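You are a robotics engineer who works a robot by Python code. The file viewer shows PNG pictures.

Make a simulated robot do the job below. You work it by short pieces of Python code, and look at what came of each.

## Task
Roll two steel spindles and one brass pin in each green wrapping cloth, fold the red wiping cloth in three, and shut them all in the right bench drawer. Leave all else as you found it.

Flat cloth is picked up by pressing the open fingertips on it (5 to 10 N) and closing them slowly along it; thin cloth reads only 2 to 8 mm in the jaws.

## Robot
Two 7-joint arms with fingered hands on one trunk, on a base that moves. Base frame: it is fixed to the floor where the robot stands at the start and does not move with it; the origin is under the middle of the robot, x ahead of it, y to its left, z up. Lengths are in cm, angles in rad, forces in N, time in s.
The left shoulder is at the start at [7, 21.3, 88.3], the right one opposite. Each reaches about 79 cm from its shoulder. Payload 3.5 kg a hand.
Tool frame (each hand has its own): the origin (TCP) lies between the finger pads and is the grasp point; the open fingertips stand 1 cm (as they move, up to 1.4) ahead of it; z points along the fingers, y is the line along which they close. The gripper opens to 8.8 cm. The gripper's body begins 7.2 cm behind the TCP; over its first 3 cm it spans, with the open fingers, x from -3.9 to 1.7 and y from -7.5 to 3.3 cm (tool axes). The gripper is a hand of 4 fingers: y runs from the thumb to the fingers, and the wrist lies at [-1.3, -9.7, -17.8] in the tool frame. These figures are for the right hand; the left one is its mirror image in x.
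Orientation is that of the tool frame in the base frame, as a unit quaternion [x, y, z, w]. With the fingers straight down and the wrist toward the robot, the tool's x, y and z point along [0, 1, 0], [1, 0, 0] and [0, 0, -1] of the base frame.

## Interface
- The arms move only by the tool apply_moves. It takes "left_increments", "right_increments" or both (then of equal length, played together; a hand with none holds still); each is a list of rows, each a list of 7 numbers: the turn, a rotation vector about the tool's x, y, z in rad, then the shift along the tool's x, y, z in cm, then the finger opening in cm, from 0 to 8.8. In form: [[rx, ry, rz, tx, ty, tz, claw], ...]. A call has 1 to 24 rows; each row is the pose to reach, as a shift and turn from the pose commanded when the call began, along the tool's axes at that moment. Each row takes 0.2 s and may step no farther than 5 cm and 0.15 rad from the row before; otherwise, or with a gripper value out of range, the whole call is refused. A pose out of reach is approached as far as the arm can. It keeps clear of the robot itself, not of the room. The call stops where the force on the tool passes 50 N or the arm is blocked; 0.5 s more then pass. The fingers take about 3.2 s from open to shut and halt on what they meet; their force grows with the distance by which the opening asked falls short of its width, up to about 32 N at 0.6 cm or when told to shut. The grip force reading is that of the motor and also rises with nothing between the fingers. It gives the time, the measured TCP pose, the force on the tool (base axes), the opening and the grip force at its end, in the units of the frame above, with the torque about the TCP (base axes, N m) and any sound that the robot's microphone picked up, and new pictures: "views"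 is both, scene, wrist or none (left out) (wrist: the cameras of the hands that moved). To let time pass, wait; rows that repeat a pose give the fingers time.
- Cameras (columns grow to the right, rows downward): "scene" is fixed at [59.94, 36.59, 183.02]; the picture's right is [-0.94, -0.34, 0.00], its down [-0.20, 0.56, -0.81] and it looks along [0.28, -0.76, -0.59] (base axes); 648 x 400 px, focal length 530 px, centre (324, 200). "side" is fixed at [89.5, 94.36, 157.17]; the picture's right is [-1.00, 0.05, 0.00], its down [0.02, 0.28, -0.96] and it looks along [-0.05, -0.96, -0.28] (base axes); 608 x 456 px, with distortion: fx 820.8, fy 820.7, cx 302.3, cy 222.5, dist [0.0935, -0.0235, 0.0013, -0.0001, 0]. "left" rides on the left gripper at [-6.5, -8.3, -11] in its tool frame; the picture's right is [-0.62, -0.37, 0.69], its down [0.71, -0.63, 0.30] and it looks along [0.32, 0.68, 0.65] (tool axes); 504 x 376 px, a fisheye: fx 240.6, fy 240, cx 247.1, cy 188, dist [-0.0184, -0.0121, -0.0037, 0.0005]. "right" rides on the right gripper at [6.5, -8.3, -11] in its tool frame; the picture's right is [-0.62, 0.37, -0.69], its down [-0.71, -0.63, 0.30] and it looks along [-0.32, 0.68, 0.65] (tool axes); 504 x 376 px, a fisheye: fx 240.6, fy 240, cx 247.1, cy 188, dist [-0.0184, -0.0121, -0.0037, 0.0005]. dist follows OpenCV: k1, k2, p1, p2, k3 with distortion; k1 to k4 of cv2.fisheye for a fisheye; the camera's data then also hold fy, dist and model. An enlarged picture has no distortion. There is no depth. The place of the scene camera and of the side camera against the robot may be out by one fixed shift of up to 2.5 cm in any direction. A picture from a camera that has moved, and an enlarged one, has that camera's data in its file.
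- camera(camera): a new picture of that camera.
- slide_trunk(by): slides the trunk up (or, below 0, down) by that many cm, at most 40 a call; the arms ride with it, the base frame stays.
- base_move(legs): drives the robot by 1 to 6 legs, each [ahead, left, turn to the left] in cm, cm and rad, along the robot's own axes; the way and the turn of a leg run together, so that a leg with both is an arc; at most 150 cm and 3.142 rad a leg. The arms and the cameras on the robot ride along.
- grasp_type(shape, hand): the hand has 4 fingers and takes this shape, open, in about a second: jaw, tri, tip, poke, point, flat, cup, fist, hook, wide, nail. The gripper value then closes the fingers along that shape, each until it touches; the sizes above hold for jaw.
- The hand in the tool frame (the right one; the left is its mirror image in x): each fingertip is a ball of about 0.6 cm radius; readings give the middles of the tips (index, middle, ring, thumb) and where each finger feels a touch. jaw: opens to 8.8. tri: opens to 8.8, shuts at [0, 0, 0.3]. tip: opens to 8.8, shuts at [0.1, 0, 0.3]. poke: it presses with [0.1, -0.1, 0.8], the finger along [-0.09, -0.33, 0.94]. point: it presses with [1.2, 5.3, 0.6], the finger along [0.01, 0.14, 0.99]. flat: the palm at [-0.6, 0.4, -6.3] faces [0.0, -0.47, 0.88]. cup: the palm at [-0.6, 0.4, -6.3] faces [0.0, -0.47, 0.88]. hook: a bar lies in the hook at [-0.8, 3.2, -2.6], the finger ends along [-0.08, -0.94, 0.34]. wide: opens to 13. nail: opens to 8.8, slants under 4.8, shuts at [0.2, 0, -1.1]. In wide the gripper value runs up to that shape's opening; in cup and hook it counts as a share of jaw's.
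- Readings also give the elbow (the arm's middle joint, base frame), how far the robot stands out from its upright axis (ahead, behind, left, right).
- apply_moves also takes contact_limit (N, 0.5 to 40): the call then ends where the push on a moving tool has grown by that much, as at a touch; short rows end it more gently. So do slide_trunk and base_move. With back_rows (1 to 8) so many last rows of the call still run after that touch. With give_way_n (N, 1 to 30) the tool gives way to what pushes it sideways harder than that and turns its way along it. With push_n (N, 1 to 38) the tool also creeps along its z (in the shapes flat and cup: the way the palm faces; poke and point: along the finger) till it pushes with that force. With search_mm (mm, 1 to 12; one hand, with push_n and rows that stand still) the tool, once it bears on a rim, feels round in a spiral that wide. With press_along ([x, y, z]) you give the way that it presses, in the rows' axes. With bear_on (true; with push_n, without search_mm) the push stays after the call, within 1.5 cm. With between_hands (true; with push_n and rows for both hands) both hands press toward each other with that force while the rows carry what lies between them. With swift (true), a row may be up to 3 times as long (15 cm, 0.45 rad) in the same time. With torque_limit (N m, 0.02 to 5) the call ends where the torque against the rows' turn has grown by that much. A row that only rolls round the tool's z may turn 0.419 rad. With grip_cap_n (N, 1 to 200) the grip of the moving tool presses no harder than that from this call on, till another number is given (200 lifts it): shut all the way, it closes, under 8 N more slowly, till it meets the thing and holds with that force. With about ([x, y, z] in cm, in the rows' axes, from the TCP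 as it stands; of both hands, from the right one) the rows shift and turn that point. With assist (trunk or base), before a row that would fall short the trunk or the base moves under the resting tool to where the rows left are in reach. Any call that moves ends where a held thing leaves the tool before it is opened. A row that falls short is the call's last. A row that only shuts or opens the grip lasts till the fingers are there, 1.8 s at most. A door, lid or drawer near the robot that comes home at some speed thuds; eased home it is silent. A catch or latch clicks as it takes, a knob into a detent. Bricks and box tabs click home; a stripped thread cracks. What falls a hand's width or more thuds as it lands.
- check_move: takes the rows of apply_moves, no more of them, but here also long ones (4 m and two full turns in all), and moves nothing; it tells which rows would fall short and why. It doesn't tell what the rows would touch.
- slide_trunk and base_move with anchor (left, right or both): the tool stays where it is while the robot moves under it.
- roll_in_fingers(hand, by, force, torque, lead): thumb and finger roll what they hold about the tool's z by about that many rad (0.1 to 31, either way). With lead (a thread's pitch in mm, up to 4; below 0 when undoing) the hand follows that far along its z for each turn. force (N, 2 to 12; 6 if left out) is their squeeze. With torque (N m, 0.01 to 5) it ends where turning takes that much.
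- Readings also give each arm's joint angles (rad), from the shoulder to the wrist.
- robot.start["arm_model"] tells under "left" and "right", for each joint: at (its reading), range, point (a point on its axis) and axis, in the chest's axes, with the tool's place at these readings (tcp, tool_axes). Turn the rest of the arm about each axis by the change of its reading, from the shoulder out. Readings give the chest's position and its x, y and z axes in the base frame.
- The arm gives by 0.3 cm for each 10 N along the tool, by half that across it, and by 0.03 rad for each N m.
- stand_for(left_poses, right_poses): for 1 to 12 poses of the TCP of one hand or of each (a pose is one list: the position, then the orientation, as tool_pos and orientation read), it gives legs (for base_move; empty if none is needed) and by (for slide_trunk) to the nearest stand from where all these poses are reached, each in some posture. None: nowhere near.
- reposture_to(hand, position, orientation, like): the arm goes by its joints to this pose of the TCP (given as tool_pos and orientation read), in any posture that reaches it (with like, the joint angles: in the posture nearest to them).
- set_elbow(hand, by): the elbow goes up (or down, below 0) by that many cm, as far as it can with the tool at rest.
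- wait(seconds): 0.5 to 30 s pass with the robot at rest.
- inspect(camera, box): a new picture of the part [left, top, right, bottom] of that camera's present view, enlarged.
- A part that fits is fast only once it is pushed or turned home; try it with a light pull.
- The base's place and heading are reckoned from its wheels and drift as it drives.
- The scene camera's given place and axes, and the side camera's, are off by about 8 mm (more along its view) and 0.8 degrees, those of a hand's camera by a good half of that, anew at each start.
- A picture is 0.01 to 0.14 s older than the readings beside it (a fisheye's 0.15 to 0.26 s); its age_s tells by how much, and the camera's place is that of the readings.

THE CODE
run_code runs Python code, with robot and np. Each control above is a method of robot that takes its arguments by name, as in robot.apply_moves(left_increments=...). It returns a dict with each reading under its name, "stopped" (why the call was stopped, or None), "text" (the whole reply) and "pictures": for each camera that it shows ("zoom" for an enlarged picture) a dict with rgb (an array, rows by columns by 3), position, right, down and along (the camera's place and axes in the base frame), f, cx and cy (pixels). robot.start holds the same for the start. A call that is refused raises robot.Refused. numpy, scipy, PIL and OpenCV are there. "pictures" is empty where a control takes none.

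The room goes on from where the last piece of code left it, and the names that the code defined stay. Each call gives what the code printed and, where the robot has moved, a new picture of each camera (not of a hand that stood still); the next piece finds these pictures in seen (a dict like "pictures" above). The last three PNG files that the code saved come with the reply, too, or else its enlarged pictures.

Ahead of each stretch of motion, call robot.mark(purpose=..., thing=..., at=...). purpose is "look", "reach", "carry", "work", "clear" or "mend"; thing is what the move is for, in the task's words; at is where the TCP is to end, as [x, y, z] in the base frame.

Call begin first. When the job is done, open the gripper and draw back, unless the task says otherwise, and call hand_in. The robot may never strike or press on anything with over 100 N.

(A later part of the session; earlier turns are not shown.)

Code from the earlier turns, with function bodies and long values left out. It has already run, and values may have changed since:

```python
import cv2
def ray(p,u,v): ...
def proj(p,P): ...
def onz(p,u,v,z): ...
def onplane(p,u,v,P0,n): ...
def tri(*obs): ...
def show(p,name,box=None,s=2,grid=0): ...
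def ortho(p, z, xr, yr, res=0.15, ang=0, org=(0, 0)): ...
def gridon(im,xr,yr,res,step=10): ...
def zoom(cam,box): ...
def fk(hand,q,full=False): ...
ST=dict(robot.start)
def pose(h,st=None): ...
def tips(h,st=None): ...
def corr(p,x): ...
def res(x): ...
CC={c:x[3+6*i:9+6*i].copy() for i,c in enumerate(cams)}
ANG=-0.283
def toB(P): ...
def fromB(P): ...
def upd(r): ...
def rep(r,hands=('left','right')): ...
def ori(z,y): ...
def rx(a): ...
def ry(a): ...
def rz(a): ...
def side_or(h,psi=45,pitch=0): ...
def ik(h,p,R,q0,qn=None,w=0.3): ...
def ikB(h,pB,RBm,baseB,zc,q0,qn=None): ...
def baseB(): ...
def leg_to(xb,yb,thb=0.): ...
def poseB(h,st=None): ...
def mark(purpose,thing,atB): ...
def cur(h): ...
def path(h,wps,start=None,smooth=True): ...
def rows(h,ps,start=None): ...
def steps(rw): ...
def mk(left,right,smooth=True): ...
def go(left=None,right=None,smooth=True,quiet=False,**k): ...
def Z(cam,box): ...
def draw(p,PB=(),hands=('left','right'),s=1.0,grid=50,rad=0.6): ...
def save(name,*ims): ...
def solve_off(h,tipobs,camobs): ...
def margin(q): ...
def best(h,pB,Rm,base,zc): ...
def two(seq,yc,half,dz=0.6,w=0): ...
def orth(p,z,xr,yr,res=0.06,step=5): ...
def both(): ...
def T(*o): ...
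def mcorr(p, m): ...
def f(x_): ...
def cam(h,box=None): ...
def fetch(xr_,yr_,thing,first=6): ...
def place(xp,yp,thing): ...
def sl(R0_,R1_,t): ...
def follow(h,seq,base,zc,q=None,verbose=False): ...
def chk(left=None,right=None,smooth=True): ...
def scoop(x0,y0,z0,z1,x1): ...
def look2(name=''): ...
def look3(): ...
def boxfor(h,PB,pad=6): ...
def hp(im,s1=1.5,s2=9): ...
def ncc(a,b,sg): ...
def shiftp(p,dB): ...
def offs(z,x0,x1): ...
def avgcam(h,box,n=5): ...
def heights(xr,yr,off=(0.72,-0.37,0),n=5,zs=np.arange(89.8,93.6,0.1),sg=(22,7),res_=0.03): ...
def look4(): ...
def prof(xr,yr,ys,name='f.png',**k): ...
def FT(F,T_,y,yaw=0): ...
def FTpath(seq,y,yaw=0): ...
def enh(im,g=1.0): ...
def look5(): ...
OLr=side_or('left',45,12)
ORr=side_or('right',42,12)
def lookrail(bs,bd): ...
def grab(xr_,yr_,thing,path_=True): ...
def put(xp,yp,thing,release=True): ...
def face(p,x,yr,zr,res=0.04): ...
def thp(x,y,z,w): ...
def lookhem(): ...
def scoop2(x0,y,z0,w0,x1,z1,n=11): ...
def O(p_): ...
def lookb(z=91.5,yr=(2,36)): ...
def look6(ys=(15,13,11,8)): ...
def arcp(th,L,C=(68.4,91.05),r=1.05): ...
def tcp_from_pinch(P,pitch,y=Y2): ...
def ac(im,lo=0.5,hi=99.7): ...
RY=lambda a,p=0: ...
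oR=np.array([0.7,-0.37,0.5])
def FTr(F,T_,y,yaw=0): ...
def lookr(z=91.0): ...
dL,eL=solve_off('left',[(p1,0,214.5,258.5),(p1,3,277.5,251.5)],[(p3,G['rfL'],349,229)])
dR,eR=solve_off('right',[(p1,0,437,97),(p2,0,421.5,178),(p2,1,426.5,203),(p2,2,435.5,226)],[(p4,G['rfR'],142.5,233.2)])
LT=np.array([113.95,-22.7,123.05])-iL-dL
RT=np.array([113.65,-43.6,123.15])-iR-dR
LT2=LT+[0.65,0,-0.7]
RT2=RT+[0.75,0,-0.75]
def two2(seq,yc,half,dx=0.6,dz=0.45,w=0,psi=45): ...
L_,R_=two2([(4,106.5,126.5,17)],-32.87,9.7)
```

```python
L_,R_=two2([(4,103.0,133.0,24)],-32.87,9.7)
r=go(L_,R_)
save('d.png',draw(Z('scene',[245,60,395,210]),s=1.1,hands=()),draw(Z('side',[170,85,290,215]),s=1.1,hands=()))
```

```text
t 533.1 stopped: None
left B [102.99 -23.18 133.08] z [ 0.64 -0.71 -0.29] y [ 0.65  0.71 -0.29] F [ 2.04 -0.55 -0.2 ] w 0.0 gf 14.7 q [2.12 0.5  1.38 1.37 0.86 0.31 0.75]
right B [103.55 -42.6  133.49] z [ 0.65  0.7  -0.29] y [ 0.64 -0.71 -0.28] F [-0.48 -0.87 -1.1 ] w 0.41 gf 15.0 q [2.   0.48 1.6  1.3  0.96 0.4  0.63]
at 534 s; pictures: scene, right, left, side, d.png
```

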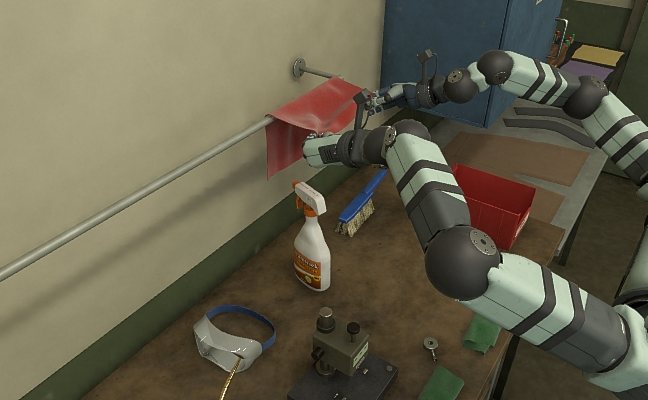

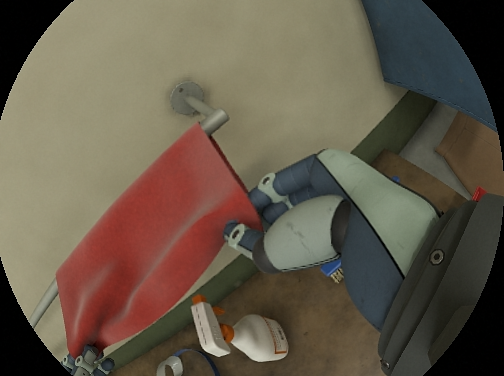

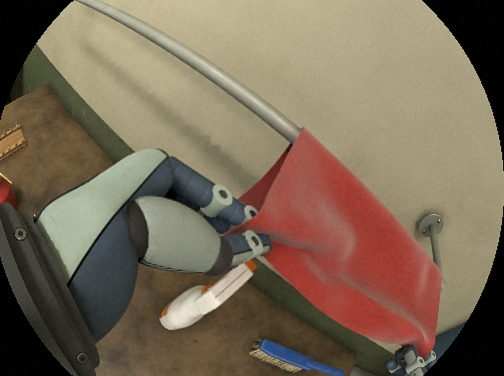

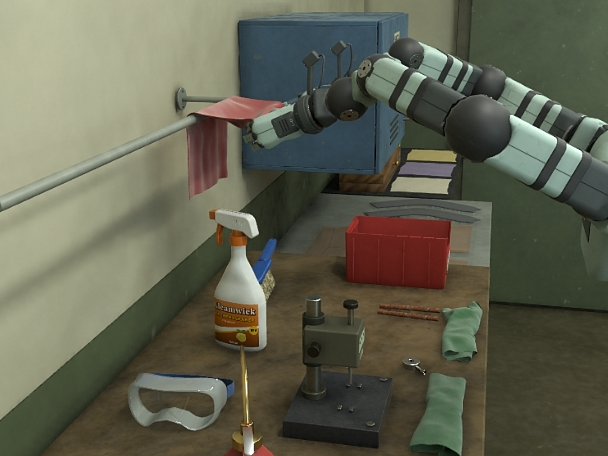

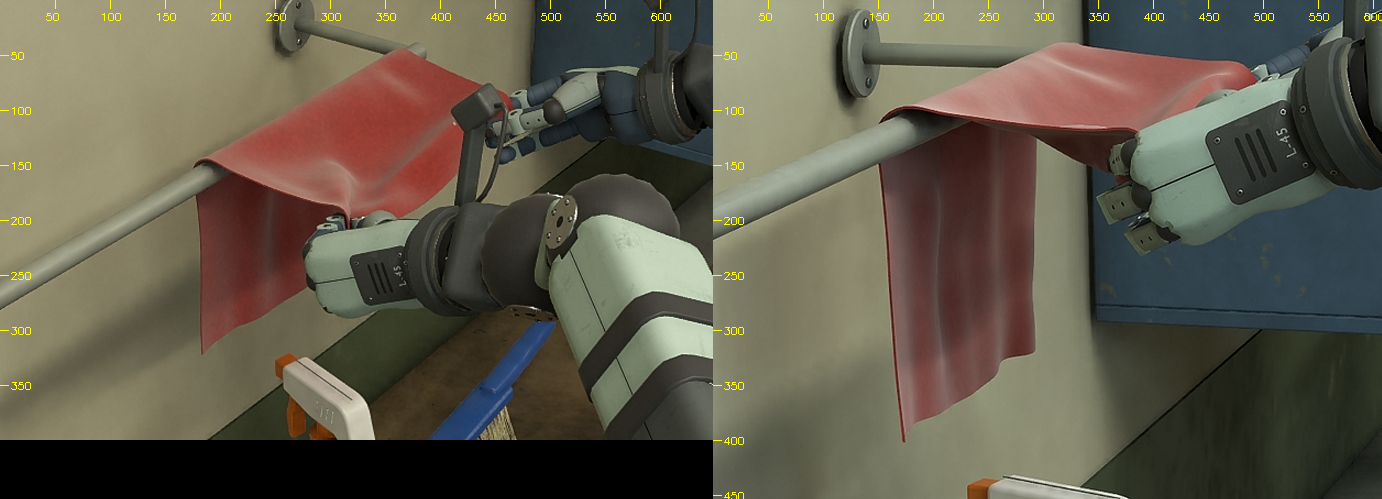

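```python
L_,R_=two2([(4,99.5,139.5,28),(3,96.0,145.0,30)],-32.87,9.7)
chk(L_,R_)
r=go(L_,R_)
save('d.png',draw(Z('scene',[245,30,425,210]),s=1.1,hands=()),draw(Z('side',[170,40,340,215]),s=1.1,hands=()))
print(toB(ST['left_elbow']),toB(ST['right_elbow']),ST['chest position'])
```

```text
{'left_increments': (7, (2.28, 0.018)), 'right_increments': (7, (2.28, 0.017))} ['every row is in reach']
t 537.1 stopped: None
left B [ 95.99 -23.16 145.05] z [ 0.61 -0.71 -0.36] y [ 0.61  0.71 -0.35] F [ 2.05 -0.24 -0.9 ] w 0.0 gf 15.1 q [2.41 0.41 1.45 1.2  1.21 0.01 0.78]
right B [ 96.45 -42.5  145.43] z [ 0.61  0.71 -0.35] y [ 0.61 -0.71 -0.35] F [-0.17 -1.2  -0.7 ] w 0.41 gf 14.5 q [2.31 0.38 1.67 1.11 1.32 0.15 0.68]
[ 58.32  -2.82 145.9 ] [ 60.3  -62.65 144.51] [22.1, -41.06, 125.17]
at 537 s; pictures: scene, right, left, side, d.png
```

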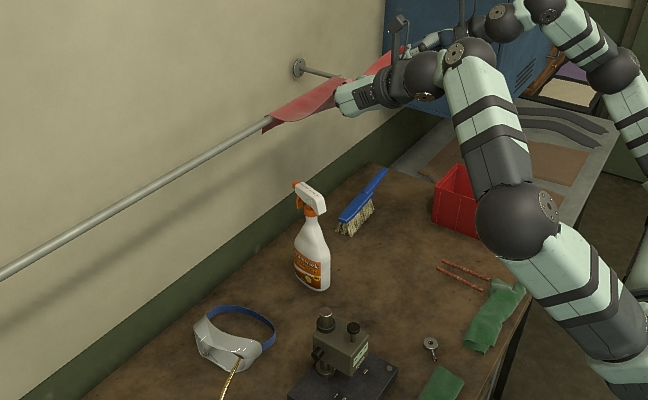

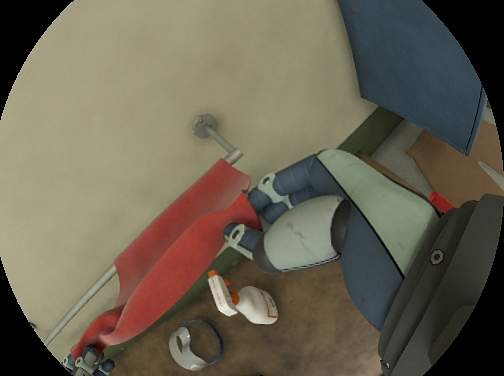

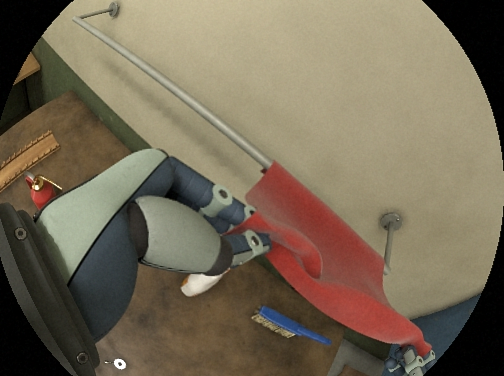

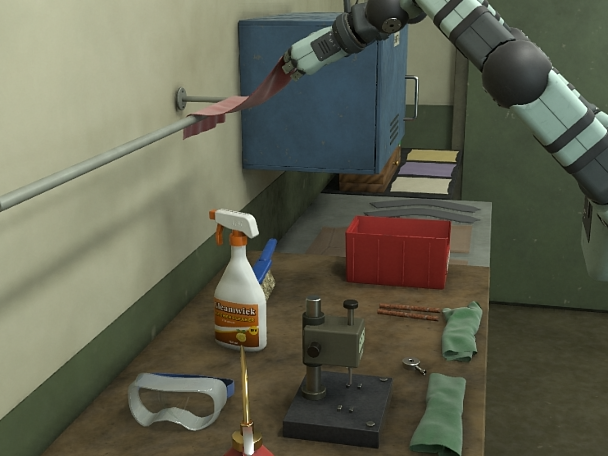

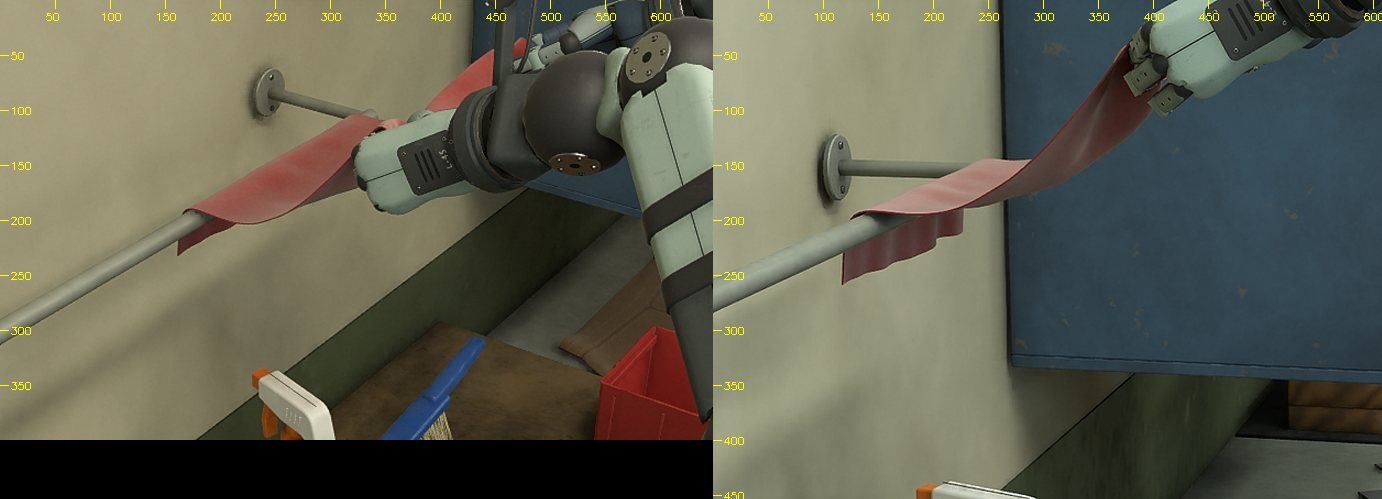

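```python
mark('carry','red wiping cloth',[79,31,145])
l1=leg_to(23.0,-33.0)
x,y,th=ST['robot x, y, heading']
b0=baseB(); 
l2=[15.5-23.0,21.2+33.0,0.0]
print(l1,l2)
r=upd(robot.base_move(legs=[l1,l2])); rep(r); print(baseB())
b=cam('left'); c=cam('right')
save('d.png',draw(b,s=1.4,hands=()),draw(c,s=1.4,hands=()))
```

```text
[-9.233347948498624, 0.20534321306810382, -0.007999999999999952] [-7.5, 54.2, 0.0]
t 541.5 stopped: None
left B [ 79.65  30.35 145.05] z [ 0.61 -0.71 -0.36] y [ 0.61  0.7  -0.35] F [ 2.1  -0.43 -1.  ] w 0.0 gf 15.0 q [2.41 0.41 1.45 1.2  1.21 0.01 0.78]
right B [ 80.13  10.9  145.33] z [ 0.62  0.71 -0.35] y [ 0.61 -0.71 -0.35] F [-0.45 -0.96 -0.9 ] w 0.41 gf 14.7 q [2.31 0.38 1.67 1.11 1.32 0.15 0.68]
[15.7 20.7  0. ]
at 542 s; pictures: scene, right, left, side, d.png
```

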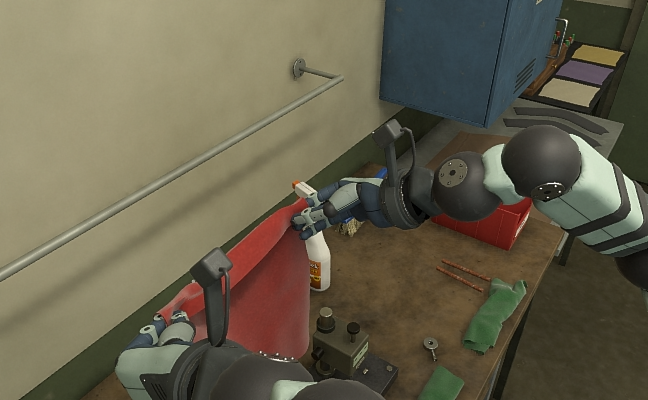

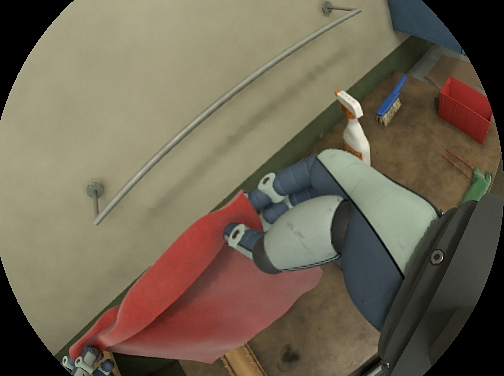

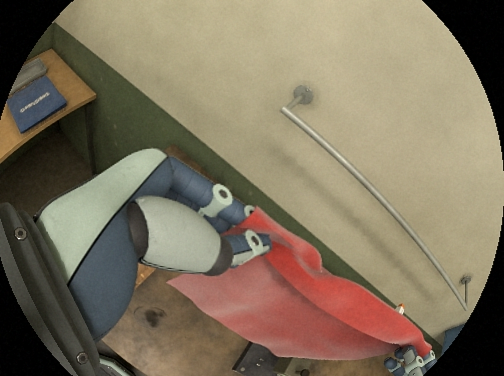

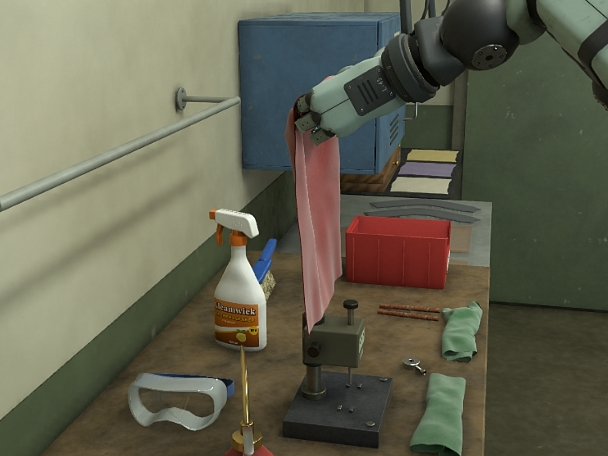

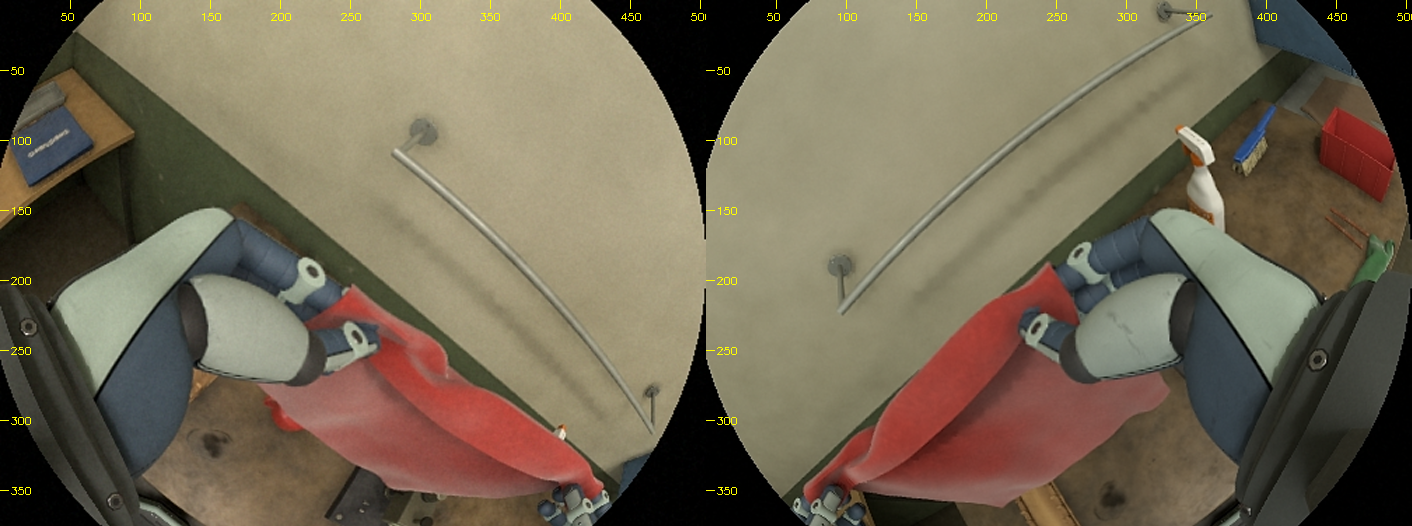

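```python
YC=21.1
L_,R_=two2([(18,57.3,119.5,50)],YC,9.85,dx=0.7,dz=0.5)
chk(L_,R_)
mark('carry','red wiping cloth',L_[-1][1])
r=go(L_,R_)
b=cam('left'); c=cam('right'); d_=Z('side',[380,230,608,456])
save('d.png',draw(b,s=1.4,hands=()),draw(c,s=1.4,hands=())); save('e.png',draw(d_,s=1.2,hands=()))
```

```text
{'left_increments': (18, (1.89, 0.019)), 'right_increments': (18, (1.87, 0.02))} ['left hand would fall short: row 18 (row 18: joint 4 at its end (1 is at the shoulder); short by 1.0 cm and 0.0 rad; the last pose is in reach with the trunk moved by -5.0 cm; with assist the robot looks for a place from which the rows are in reach)']
t 548.8 stopped: None
left B [ 58.1   31.   120.16] z [ 0.46 -0.71 -0.54] y [ 0.46  0.71 -0.54] F [ 1.68 -0.03 -0.9 ] w 0.0 gf 15.2 q [2.46 0.74 1.36 2.51 1.27 0.02 1.76]
right B [ 58.11  11.48 119.91] z [ 0.45  0.71 -0.55] y [ 0.45 -0.71 -0.54] F [-0.21 -1.42 -1.5 ] w 0.41 gf 14.7 q [2.51 0.68 1.29 2.49 1.21 0.02 1.79]
at 550 s; pictures: scene, right, left, side, d.png, e.png
```

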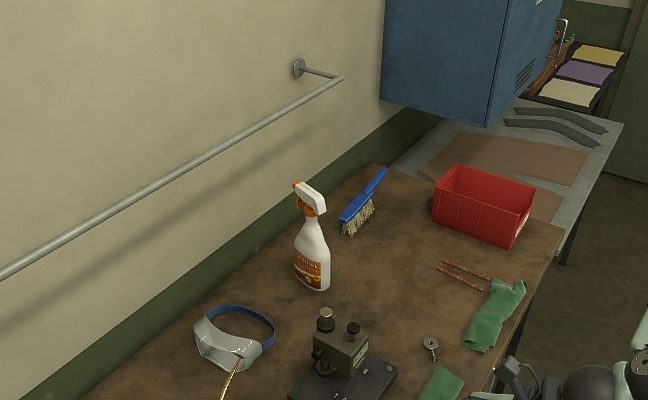

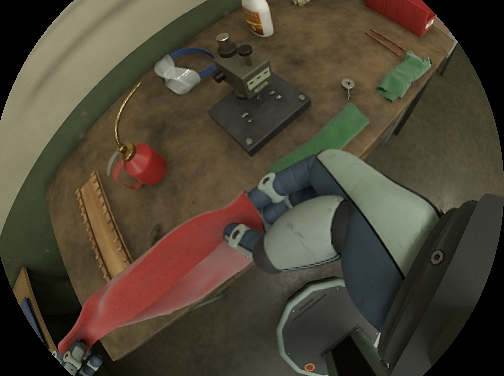

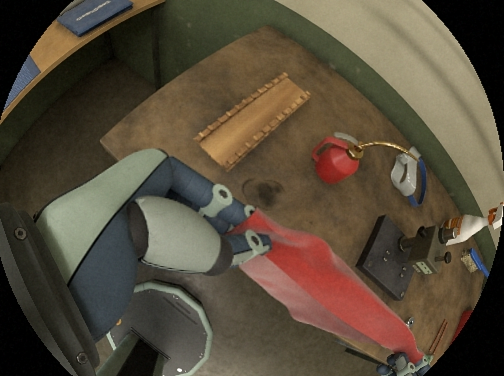

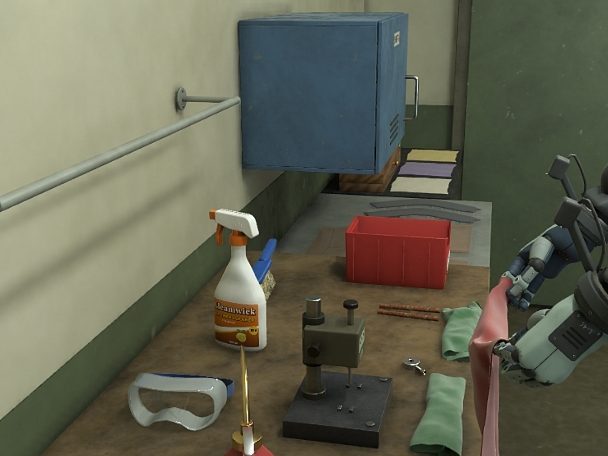

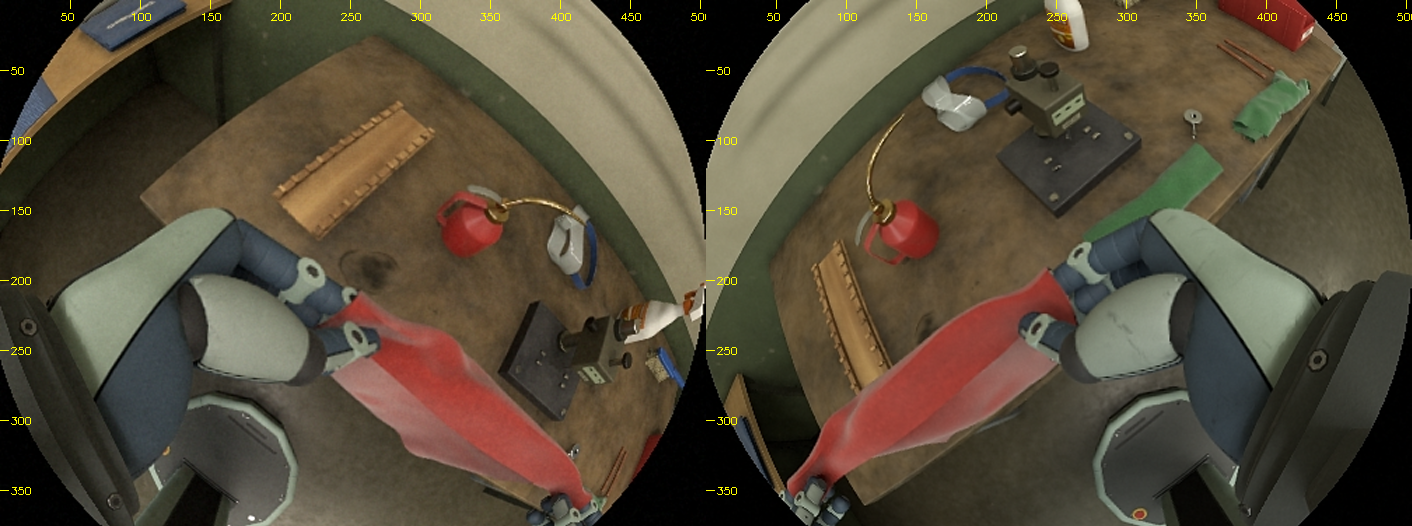

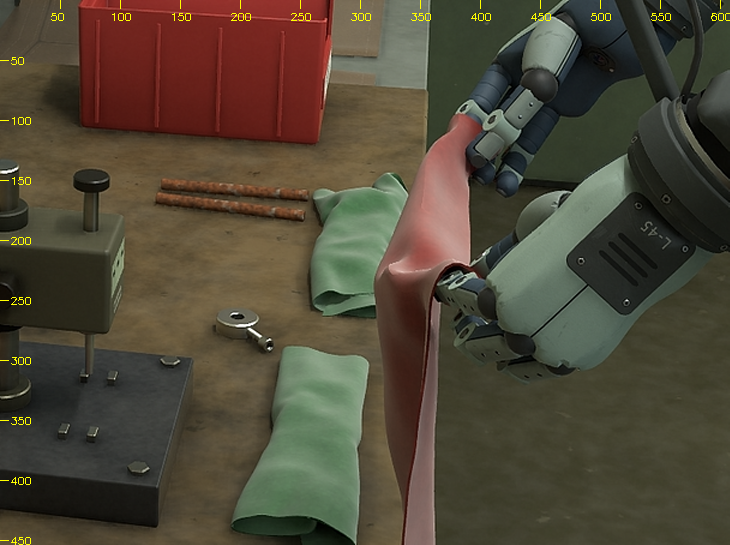

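```python
sd=corr(robot.camera(camera='side')['pictures']['side'],CC['sd'])
for yy_ in(31,32.3,33.5): print(yy_,toB(onplane(sd,309.5,333,fromB([0,yy_,0]),fromB([0,1,0]))))
print(T((b,410/1.4,452/1.4),(shiftp(c,-oR),239/1.4,440/1.4)))
save('e.png',orth(b,90.0,(52,92),(-10,50),0.09),orth(shiftp(c,-oR),90.0,(52,92),(-10,50),0.09))
b2=cam('left',[220,220,430,370]); c2=cam('right',[70,220,280,370]); save('d.png',ac(draw(b2,s=1.4,hands=())),ac(draw(c2,s=1.4,hands=())))
```

```text
31 [ 80.03  31.   120.47]
32.3 [ 79.72  32.3  121.06]
33.5 [ 79.44  33.5  121.61]
(array([ 56.07,  22.28, 114.72]), [0.55, 0.55])
at 551 s; pictures: e.png, d.png
```

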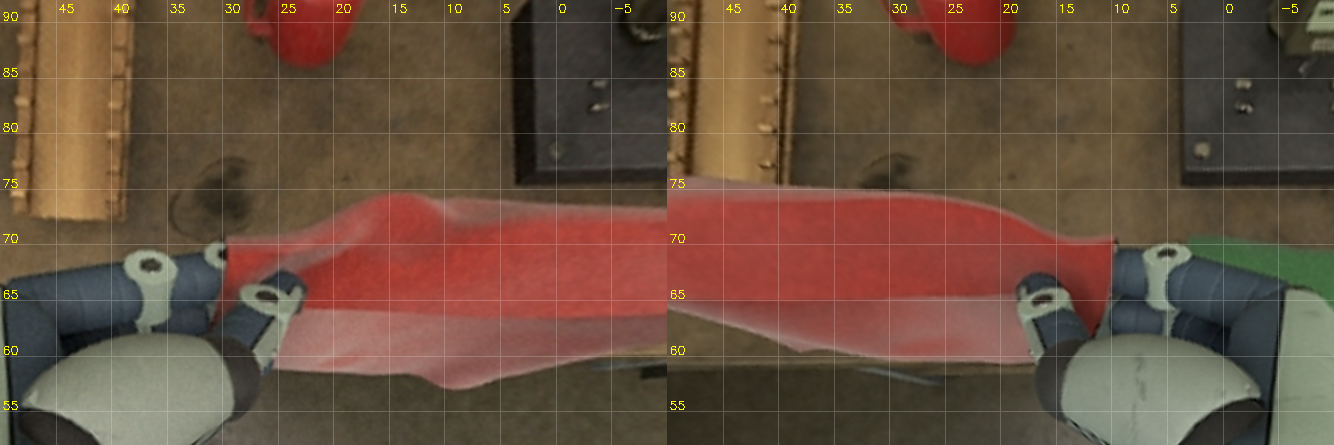

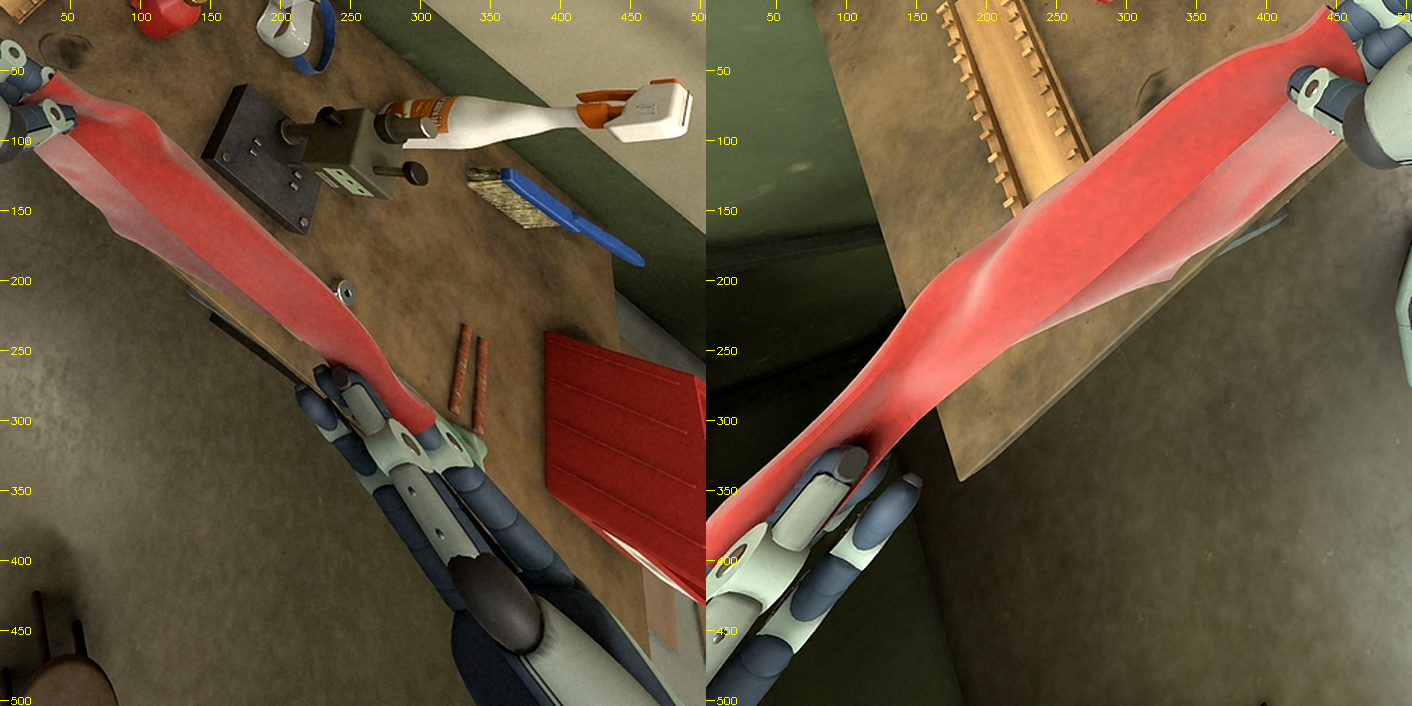

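```python
L_,R_=two2([(3,56.5,115.5,50),(2,56.6,113.0,50),(4,62.7,110.3,50),(6,70.0,103.0,50)],YC,9.85,dx=0.7,dz=0.5)
chk(L_,R_,smooth=False)
mark('work','red wiping cloth',(75.5,31,97.5))
r=go(L_,R_,smooth=False)
def lookred(z=90.1,xr=(52,88),yr=(2,42)):
    b=cam('left'); c=cam('right')
    save('d.png',draw(b,s=1.4,hands=()),draw(c,s=1.4,hands=()))
    save('e.png',orth(b,z,xr,yr,0.06),orth(shiftp(c,-oR),z,xr,yr,0.06)); return b,c
b,c=lookred()
```

```text
{'left_increments': (15, (1.72, 0.003)), 'right_increments': (15, (1.72, 0.002))} ['left hand would fall short: row 1, 2, 3, 4, 5, 6 (row 1: joint 4 at its end (1 is at the shoulder); short by 1.2 cm and 0.0 rad; another posture of the arm reaches the last pose; with assist the robot looks for a place from which the rows are in reach)', 'right hand would fall short: row 2, 3, 4, 5, 6 (row 2: joint 4 at its end (1 is at the shoulder); short by 1.5 cm and 0.0 rad; another posture of the arm reaches the last pose; with assist the robot looks for a place from which the rows are in reach)']
t 552.8 stopped: None
left B [ 58.11  30.96 119.64] z [ 0.45 -0.71 -0.54] y [ 0.46  0.71 -0.54] F [ 2.08 -0.33 -0.6 ] w 0.0 gf 15.3 q [2.35 0.74 1.47 2.51 1.36 0.03 1.76]
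right B [ 57.99  11.4  118.71] z [ 0.45  0.7  -0.55] y [ 0.45 -0.71 -0.54] F [-0.2 -1.1 -1.2] w 0.41 gf 14.9 q [2.33 0.69 1.46 2.52 1.36 0.06 1.81]
at 553 s; pictures: scene, right, left, side, d.png, e.png
```

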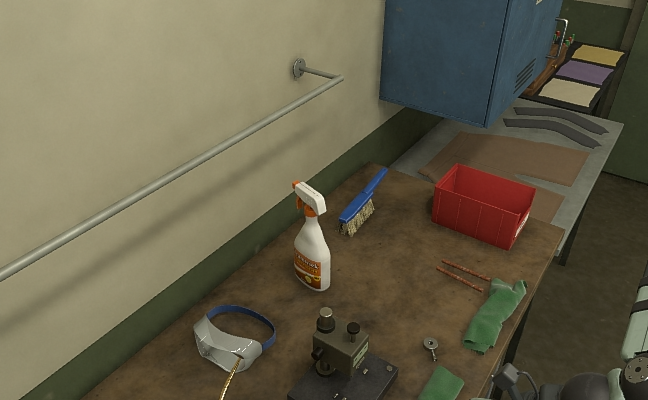

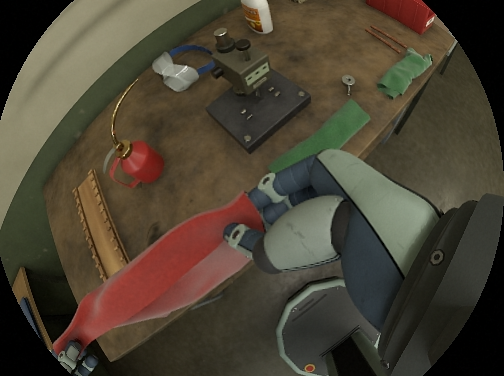

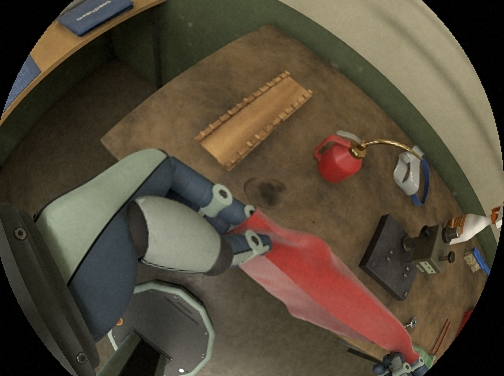

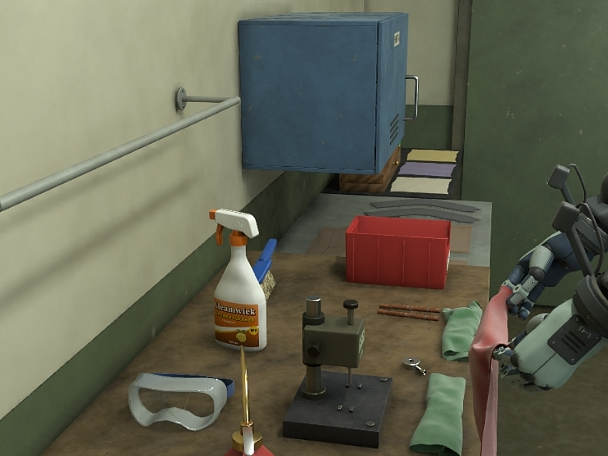

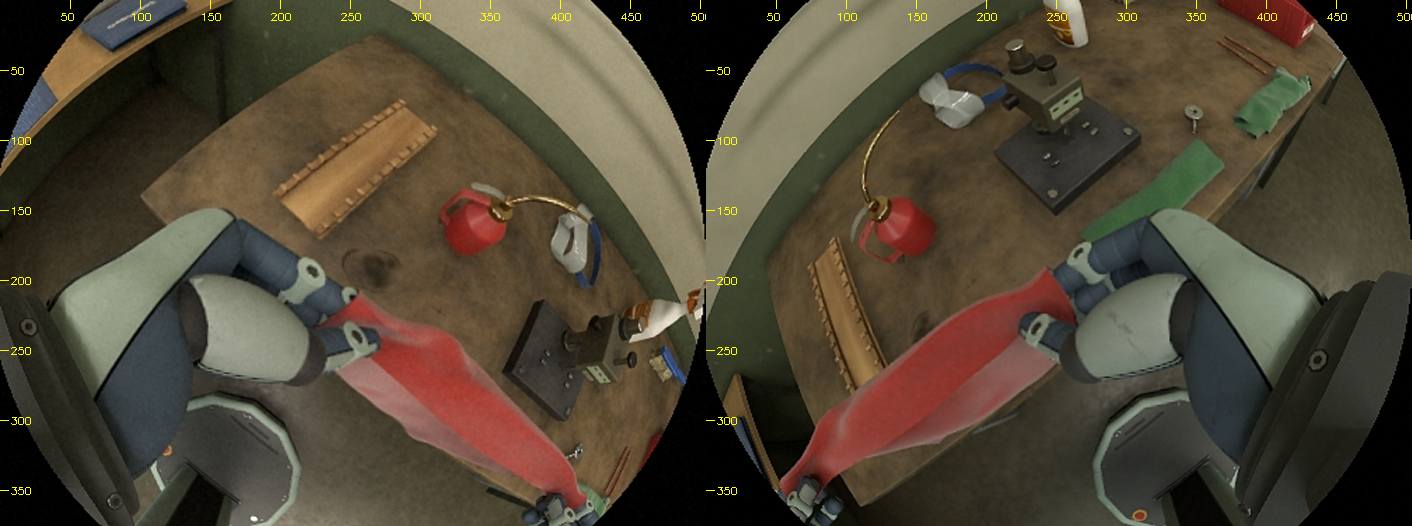

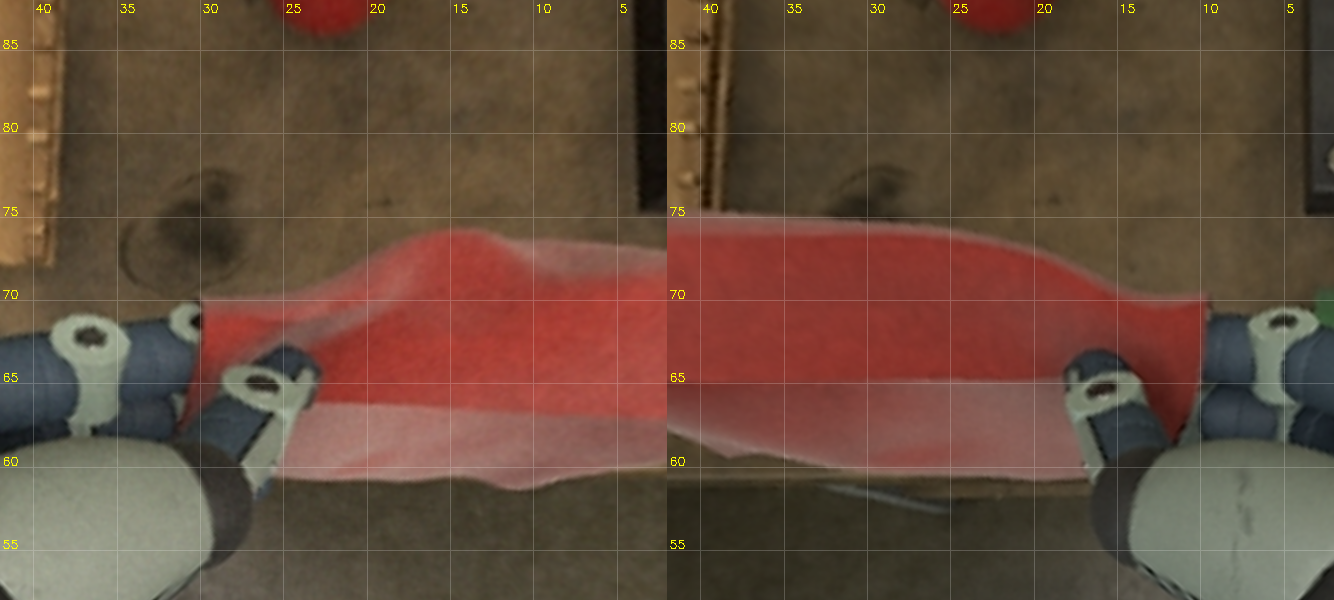

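```python
L_,R_=two2([(3,57.2,118.0,66),(3,56.5,113.7,70),(4,62.7,111.0,68),(6,70.0,103.7,68)],YC,9.85,dx=0.7,dz=0.5)
def okmove(left=None,right=None,smooth=True):
    t=robot.check_move(**mk(left,right,smooth))['text']; ok='every row is in reach' in t
    if not ok: print([l for l in t.split('\n') if 'fingertips at' not in l])
    return ok
if okmove(L_,R_,False):
    mark('work','red wiping cloth',(75.5,31,98))
    r=go(L_,R_,smooth=False)
    b,c=lookred()
```

```text
t 557.2 stopped: None
left B [ 70.05  30.93 103.79] z [ 0.27 -0.71 -0.65] y [ 0.27  0.71 -0.65] F [ 1.83 -0.2  -1.  ] w 0.0 gf 15.0 q [2.01 0.56 1.03 1.85 0.94 0.05 1.24]
right B [ 70.53  11.28 104.23] z [ 0.27  0.71 -0.65] y [ 0.27 -0.7  -0.66] F [-0.02 -1.36 -0.9 ] w 0.44 gf 14.6 q [1.98 0.55 1.09 1.81 0.97 0.04 1.23]
at 558 s; pictures: scene, right, left, side, d.png, e.png
```

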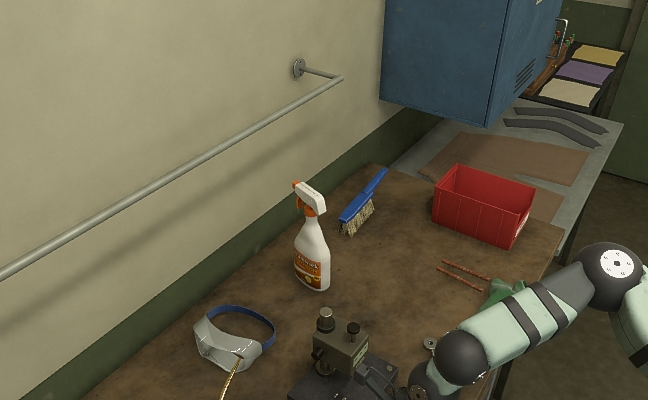

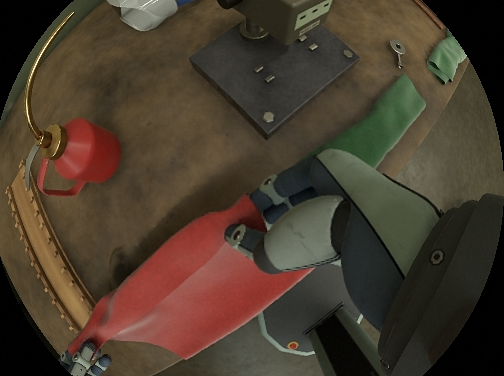

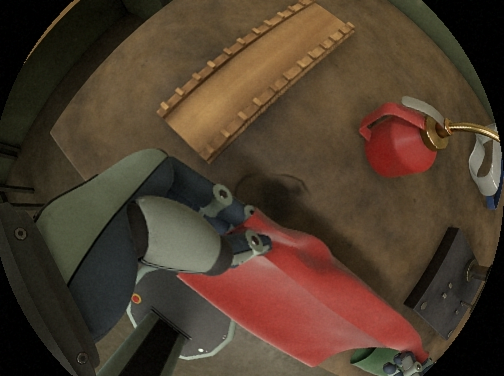

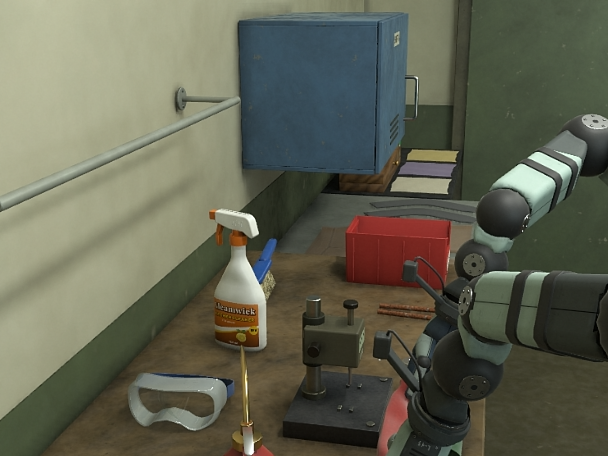

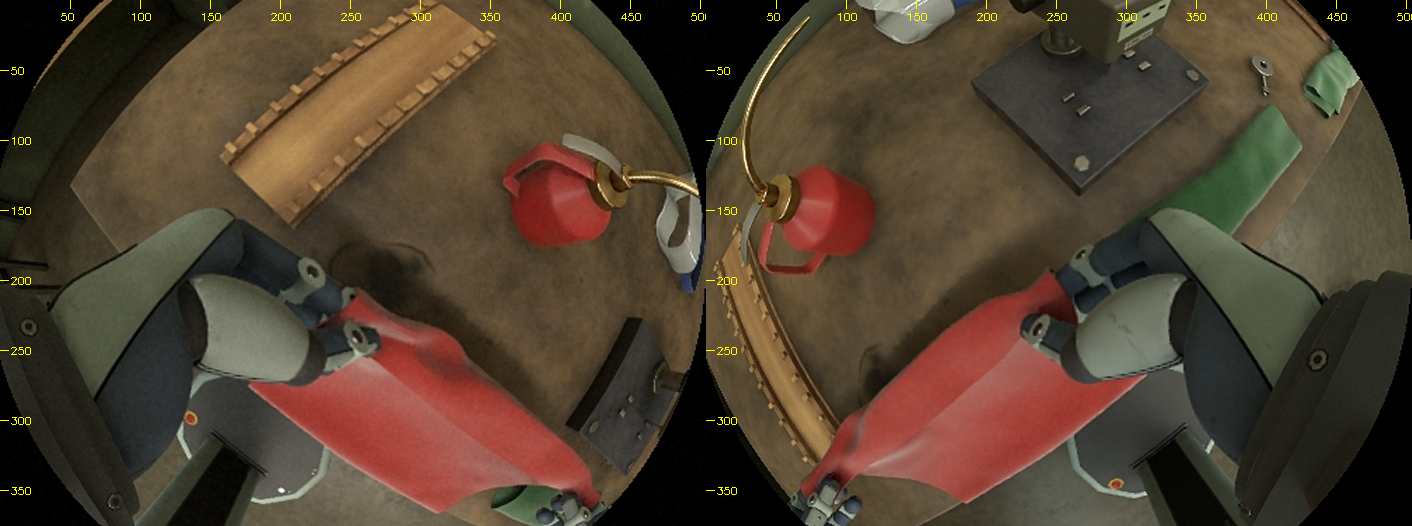

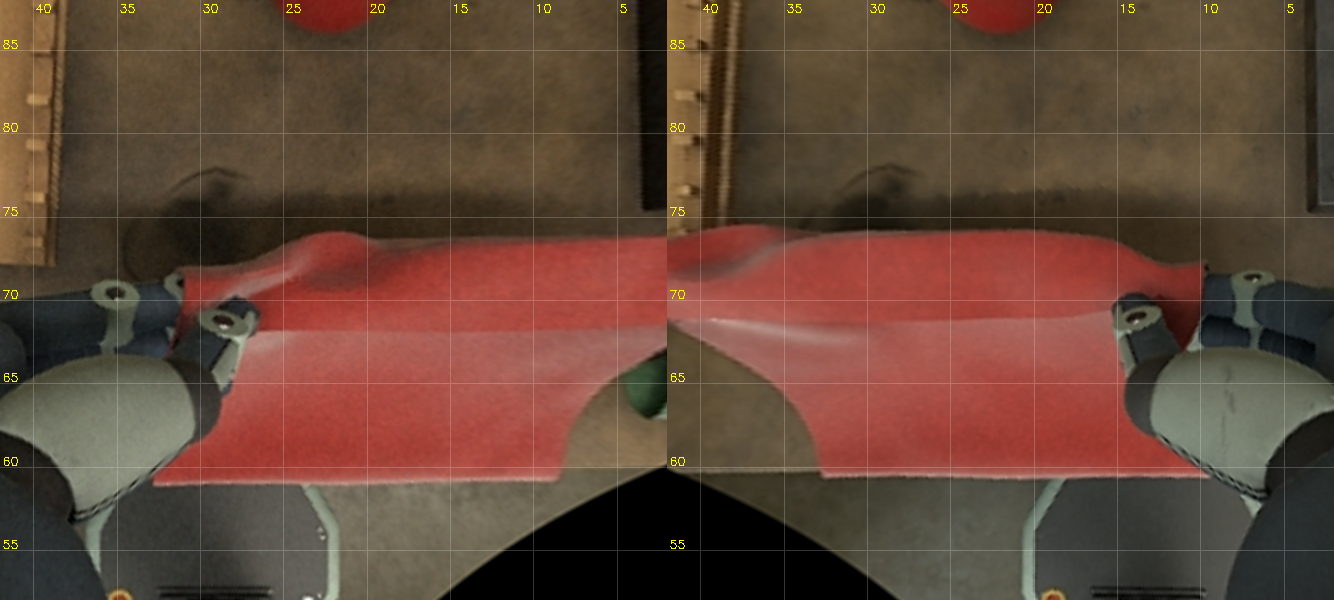

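```python
def sidev(p,y,xr,zr,res=0.04,step=2):
    xs=np.arange(xr[0],xr[1],res); zs=np.arange(zr[1],zr[0],-res); X,Zz=np.meshgrid(xs,zs)
    P=np.stack([X.ravel(),np.full(X.size,y),Zz.ravel()],1); c_,s_=np.cos(ANG),np.sin(ANG)
    Pb=np.stack([c_*P[:,0]-s_*P[:,1],s_*P[:,0]+c_*P[:,1],P[:,2]],1)
    uv=proj(p,Pb).astype(np.float32); im=cv2.remap(p['rgb'],uv[:,0].reshape(X.shape),uv[:,1].reshape(X.shape),cv2.INTER_LINEAR)
    for x in range(int(np.ceil(xr[0]/step)*step),int(xr[1]),step):
        u=int((x-xr[0])/res); cv2.line(im,(u,0),(u,im.shape[0]),(150,150,150),1); cv2.putText(im,str(x),(u+2,12),0,0.4,(255,255,0),1)
    for z in range(int(np.ceil(zr[0]/step)*step),int(zr[1]),step):
        v=int((zr[1]-z)/res); cv2.line(im,(0,v),(im.shape[1],v),(150,150,150),1); cv2.putText(im,str(z),(2,v-2),0,0.4,(255,255,0),1)
    return im
save('d.png',sidev(b,9.0,(54,78),(86,108),0.035),sidev(shiftp(c,-oR),32.8,(54,78),(86,108),0.035))
print(toB(b['position']),toB(c['position']))
```

```text
[ 70.93  32.88 118.43] [ 71.48   9.27 119.2 ]
at 558 s; pictures: d.png
```

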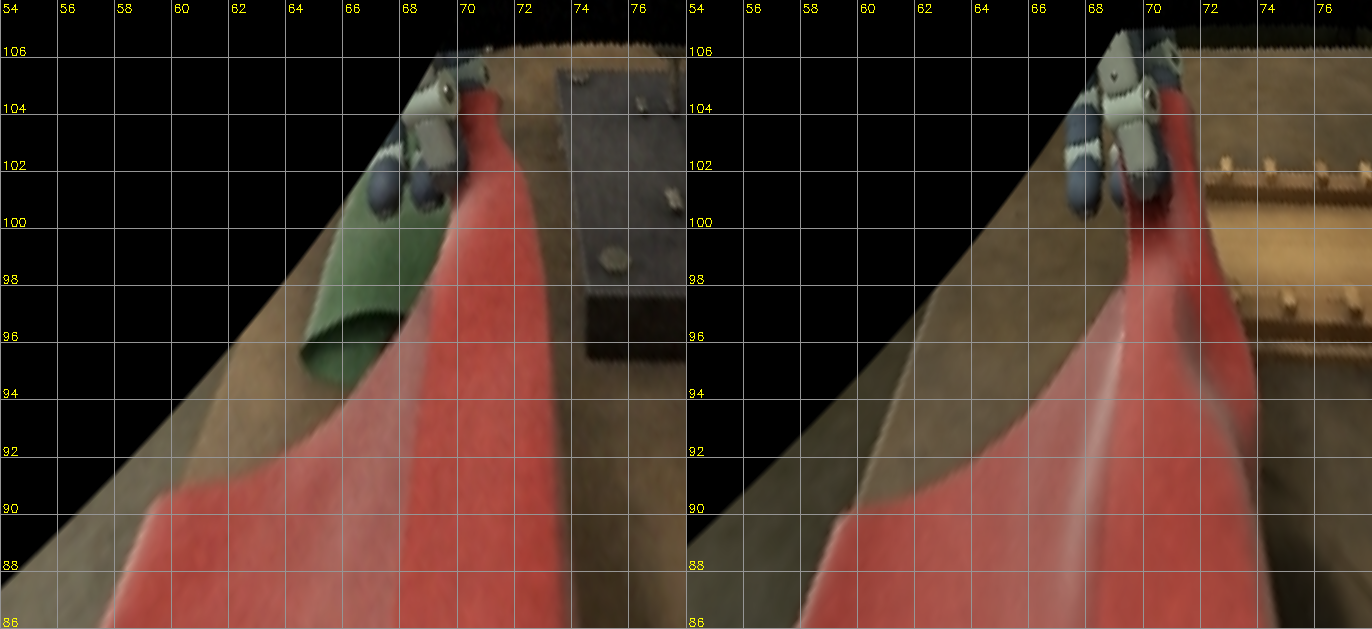

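```python
L_,R_=two2([(6,76.5,100.0,68)],YC,9.85,dx=0.7,dz=0.5)
if okmove(L_,R_,False):
    mark('work','red wiping cloth',L_[-1][1])
    r=go(L_,R_,smooth=False)
    b,c=lookred()
    save('f.png',sidev(b,9.0,(54,82),(86,104),0.04),sidev(shiftp(c,-oR),32.8,(54,82),(86,104),0.04))
```

```text
t 559.9 stopped: None
left B [76.55 30.98 99.95] z [ 0.26 -0.71 -0.65] y [ 0.27  0.71 -0.66] F [ 1.76 -0.32 -0.8 ] w 0.0 gf 15.4 q [ 1.88  0.44  0.98  1.5   0.82 -0.03  1.08]
right B [ 77.28  11.29 100.54] z [ 0.27  0.71 -0.65] y [ 0.27 -0.7  -0.66] F [-0.32 -1.03 -1.2 ] w 0.44 gf 14.7 q [ 1.86  0.41  1.03  1.45  0.86 -0.04  1.06]
at 560 s; pictures: scene, right, left, side, d.png, e.png, f.png
```

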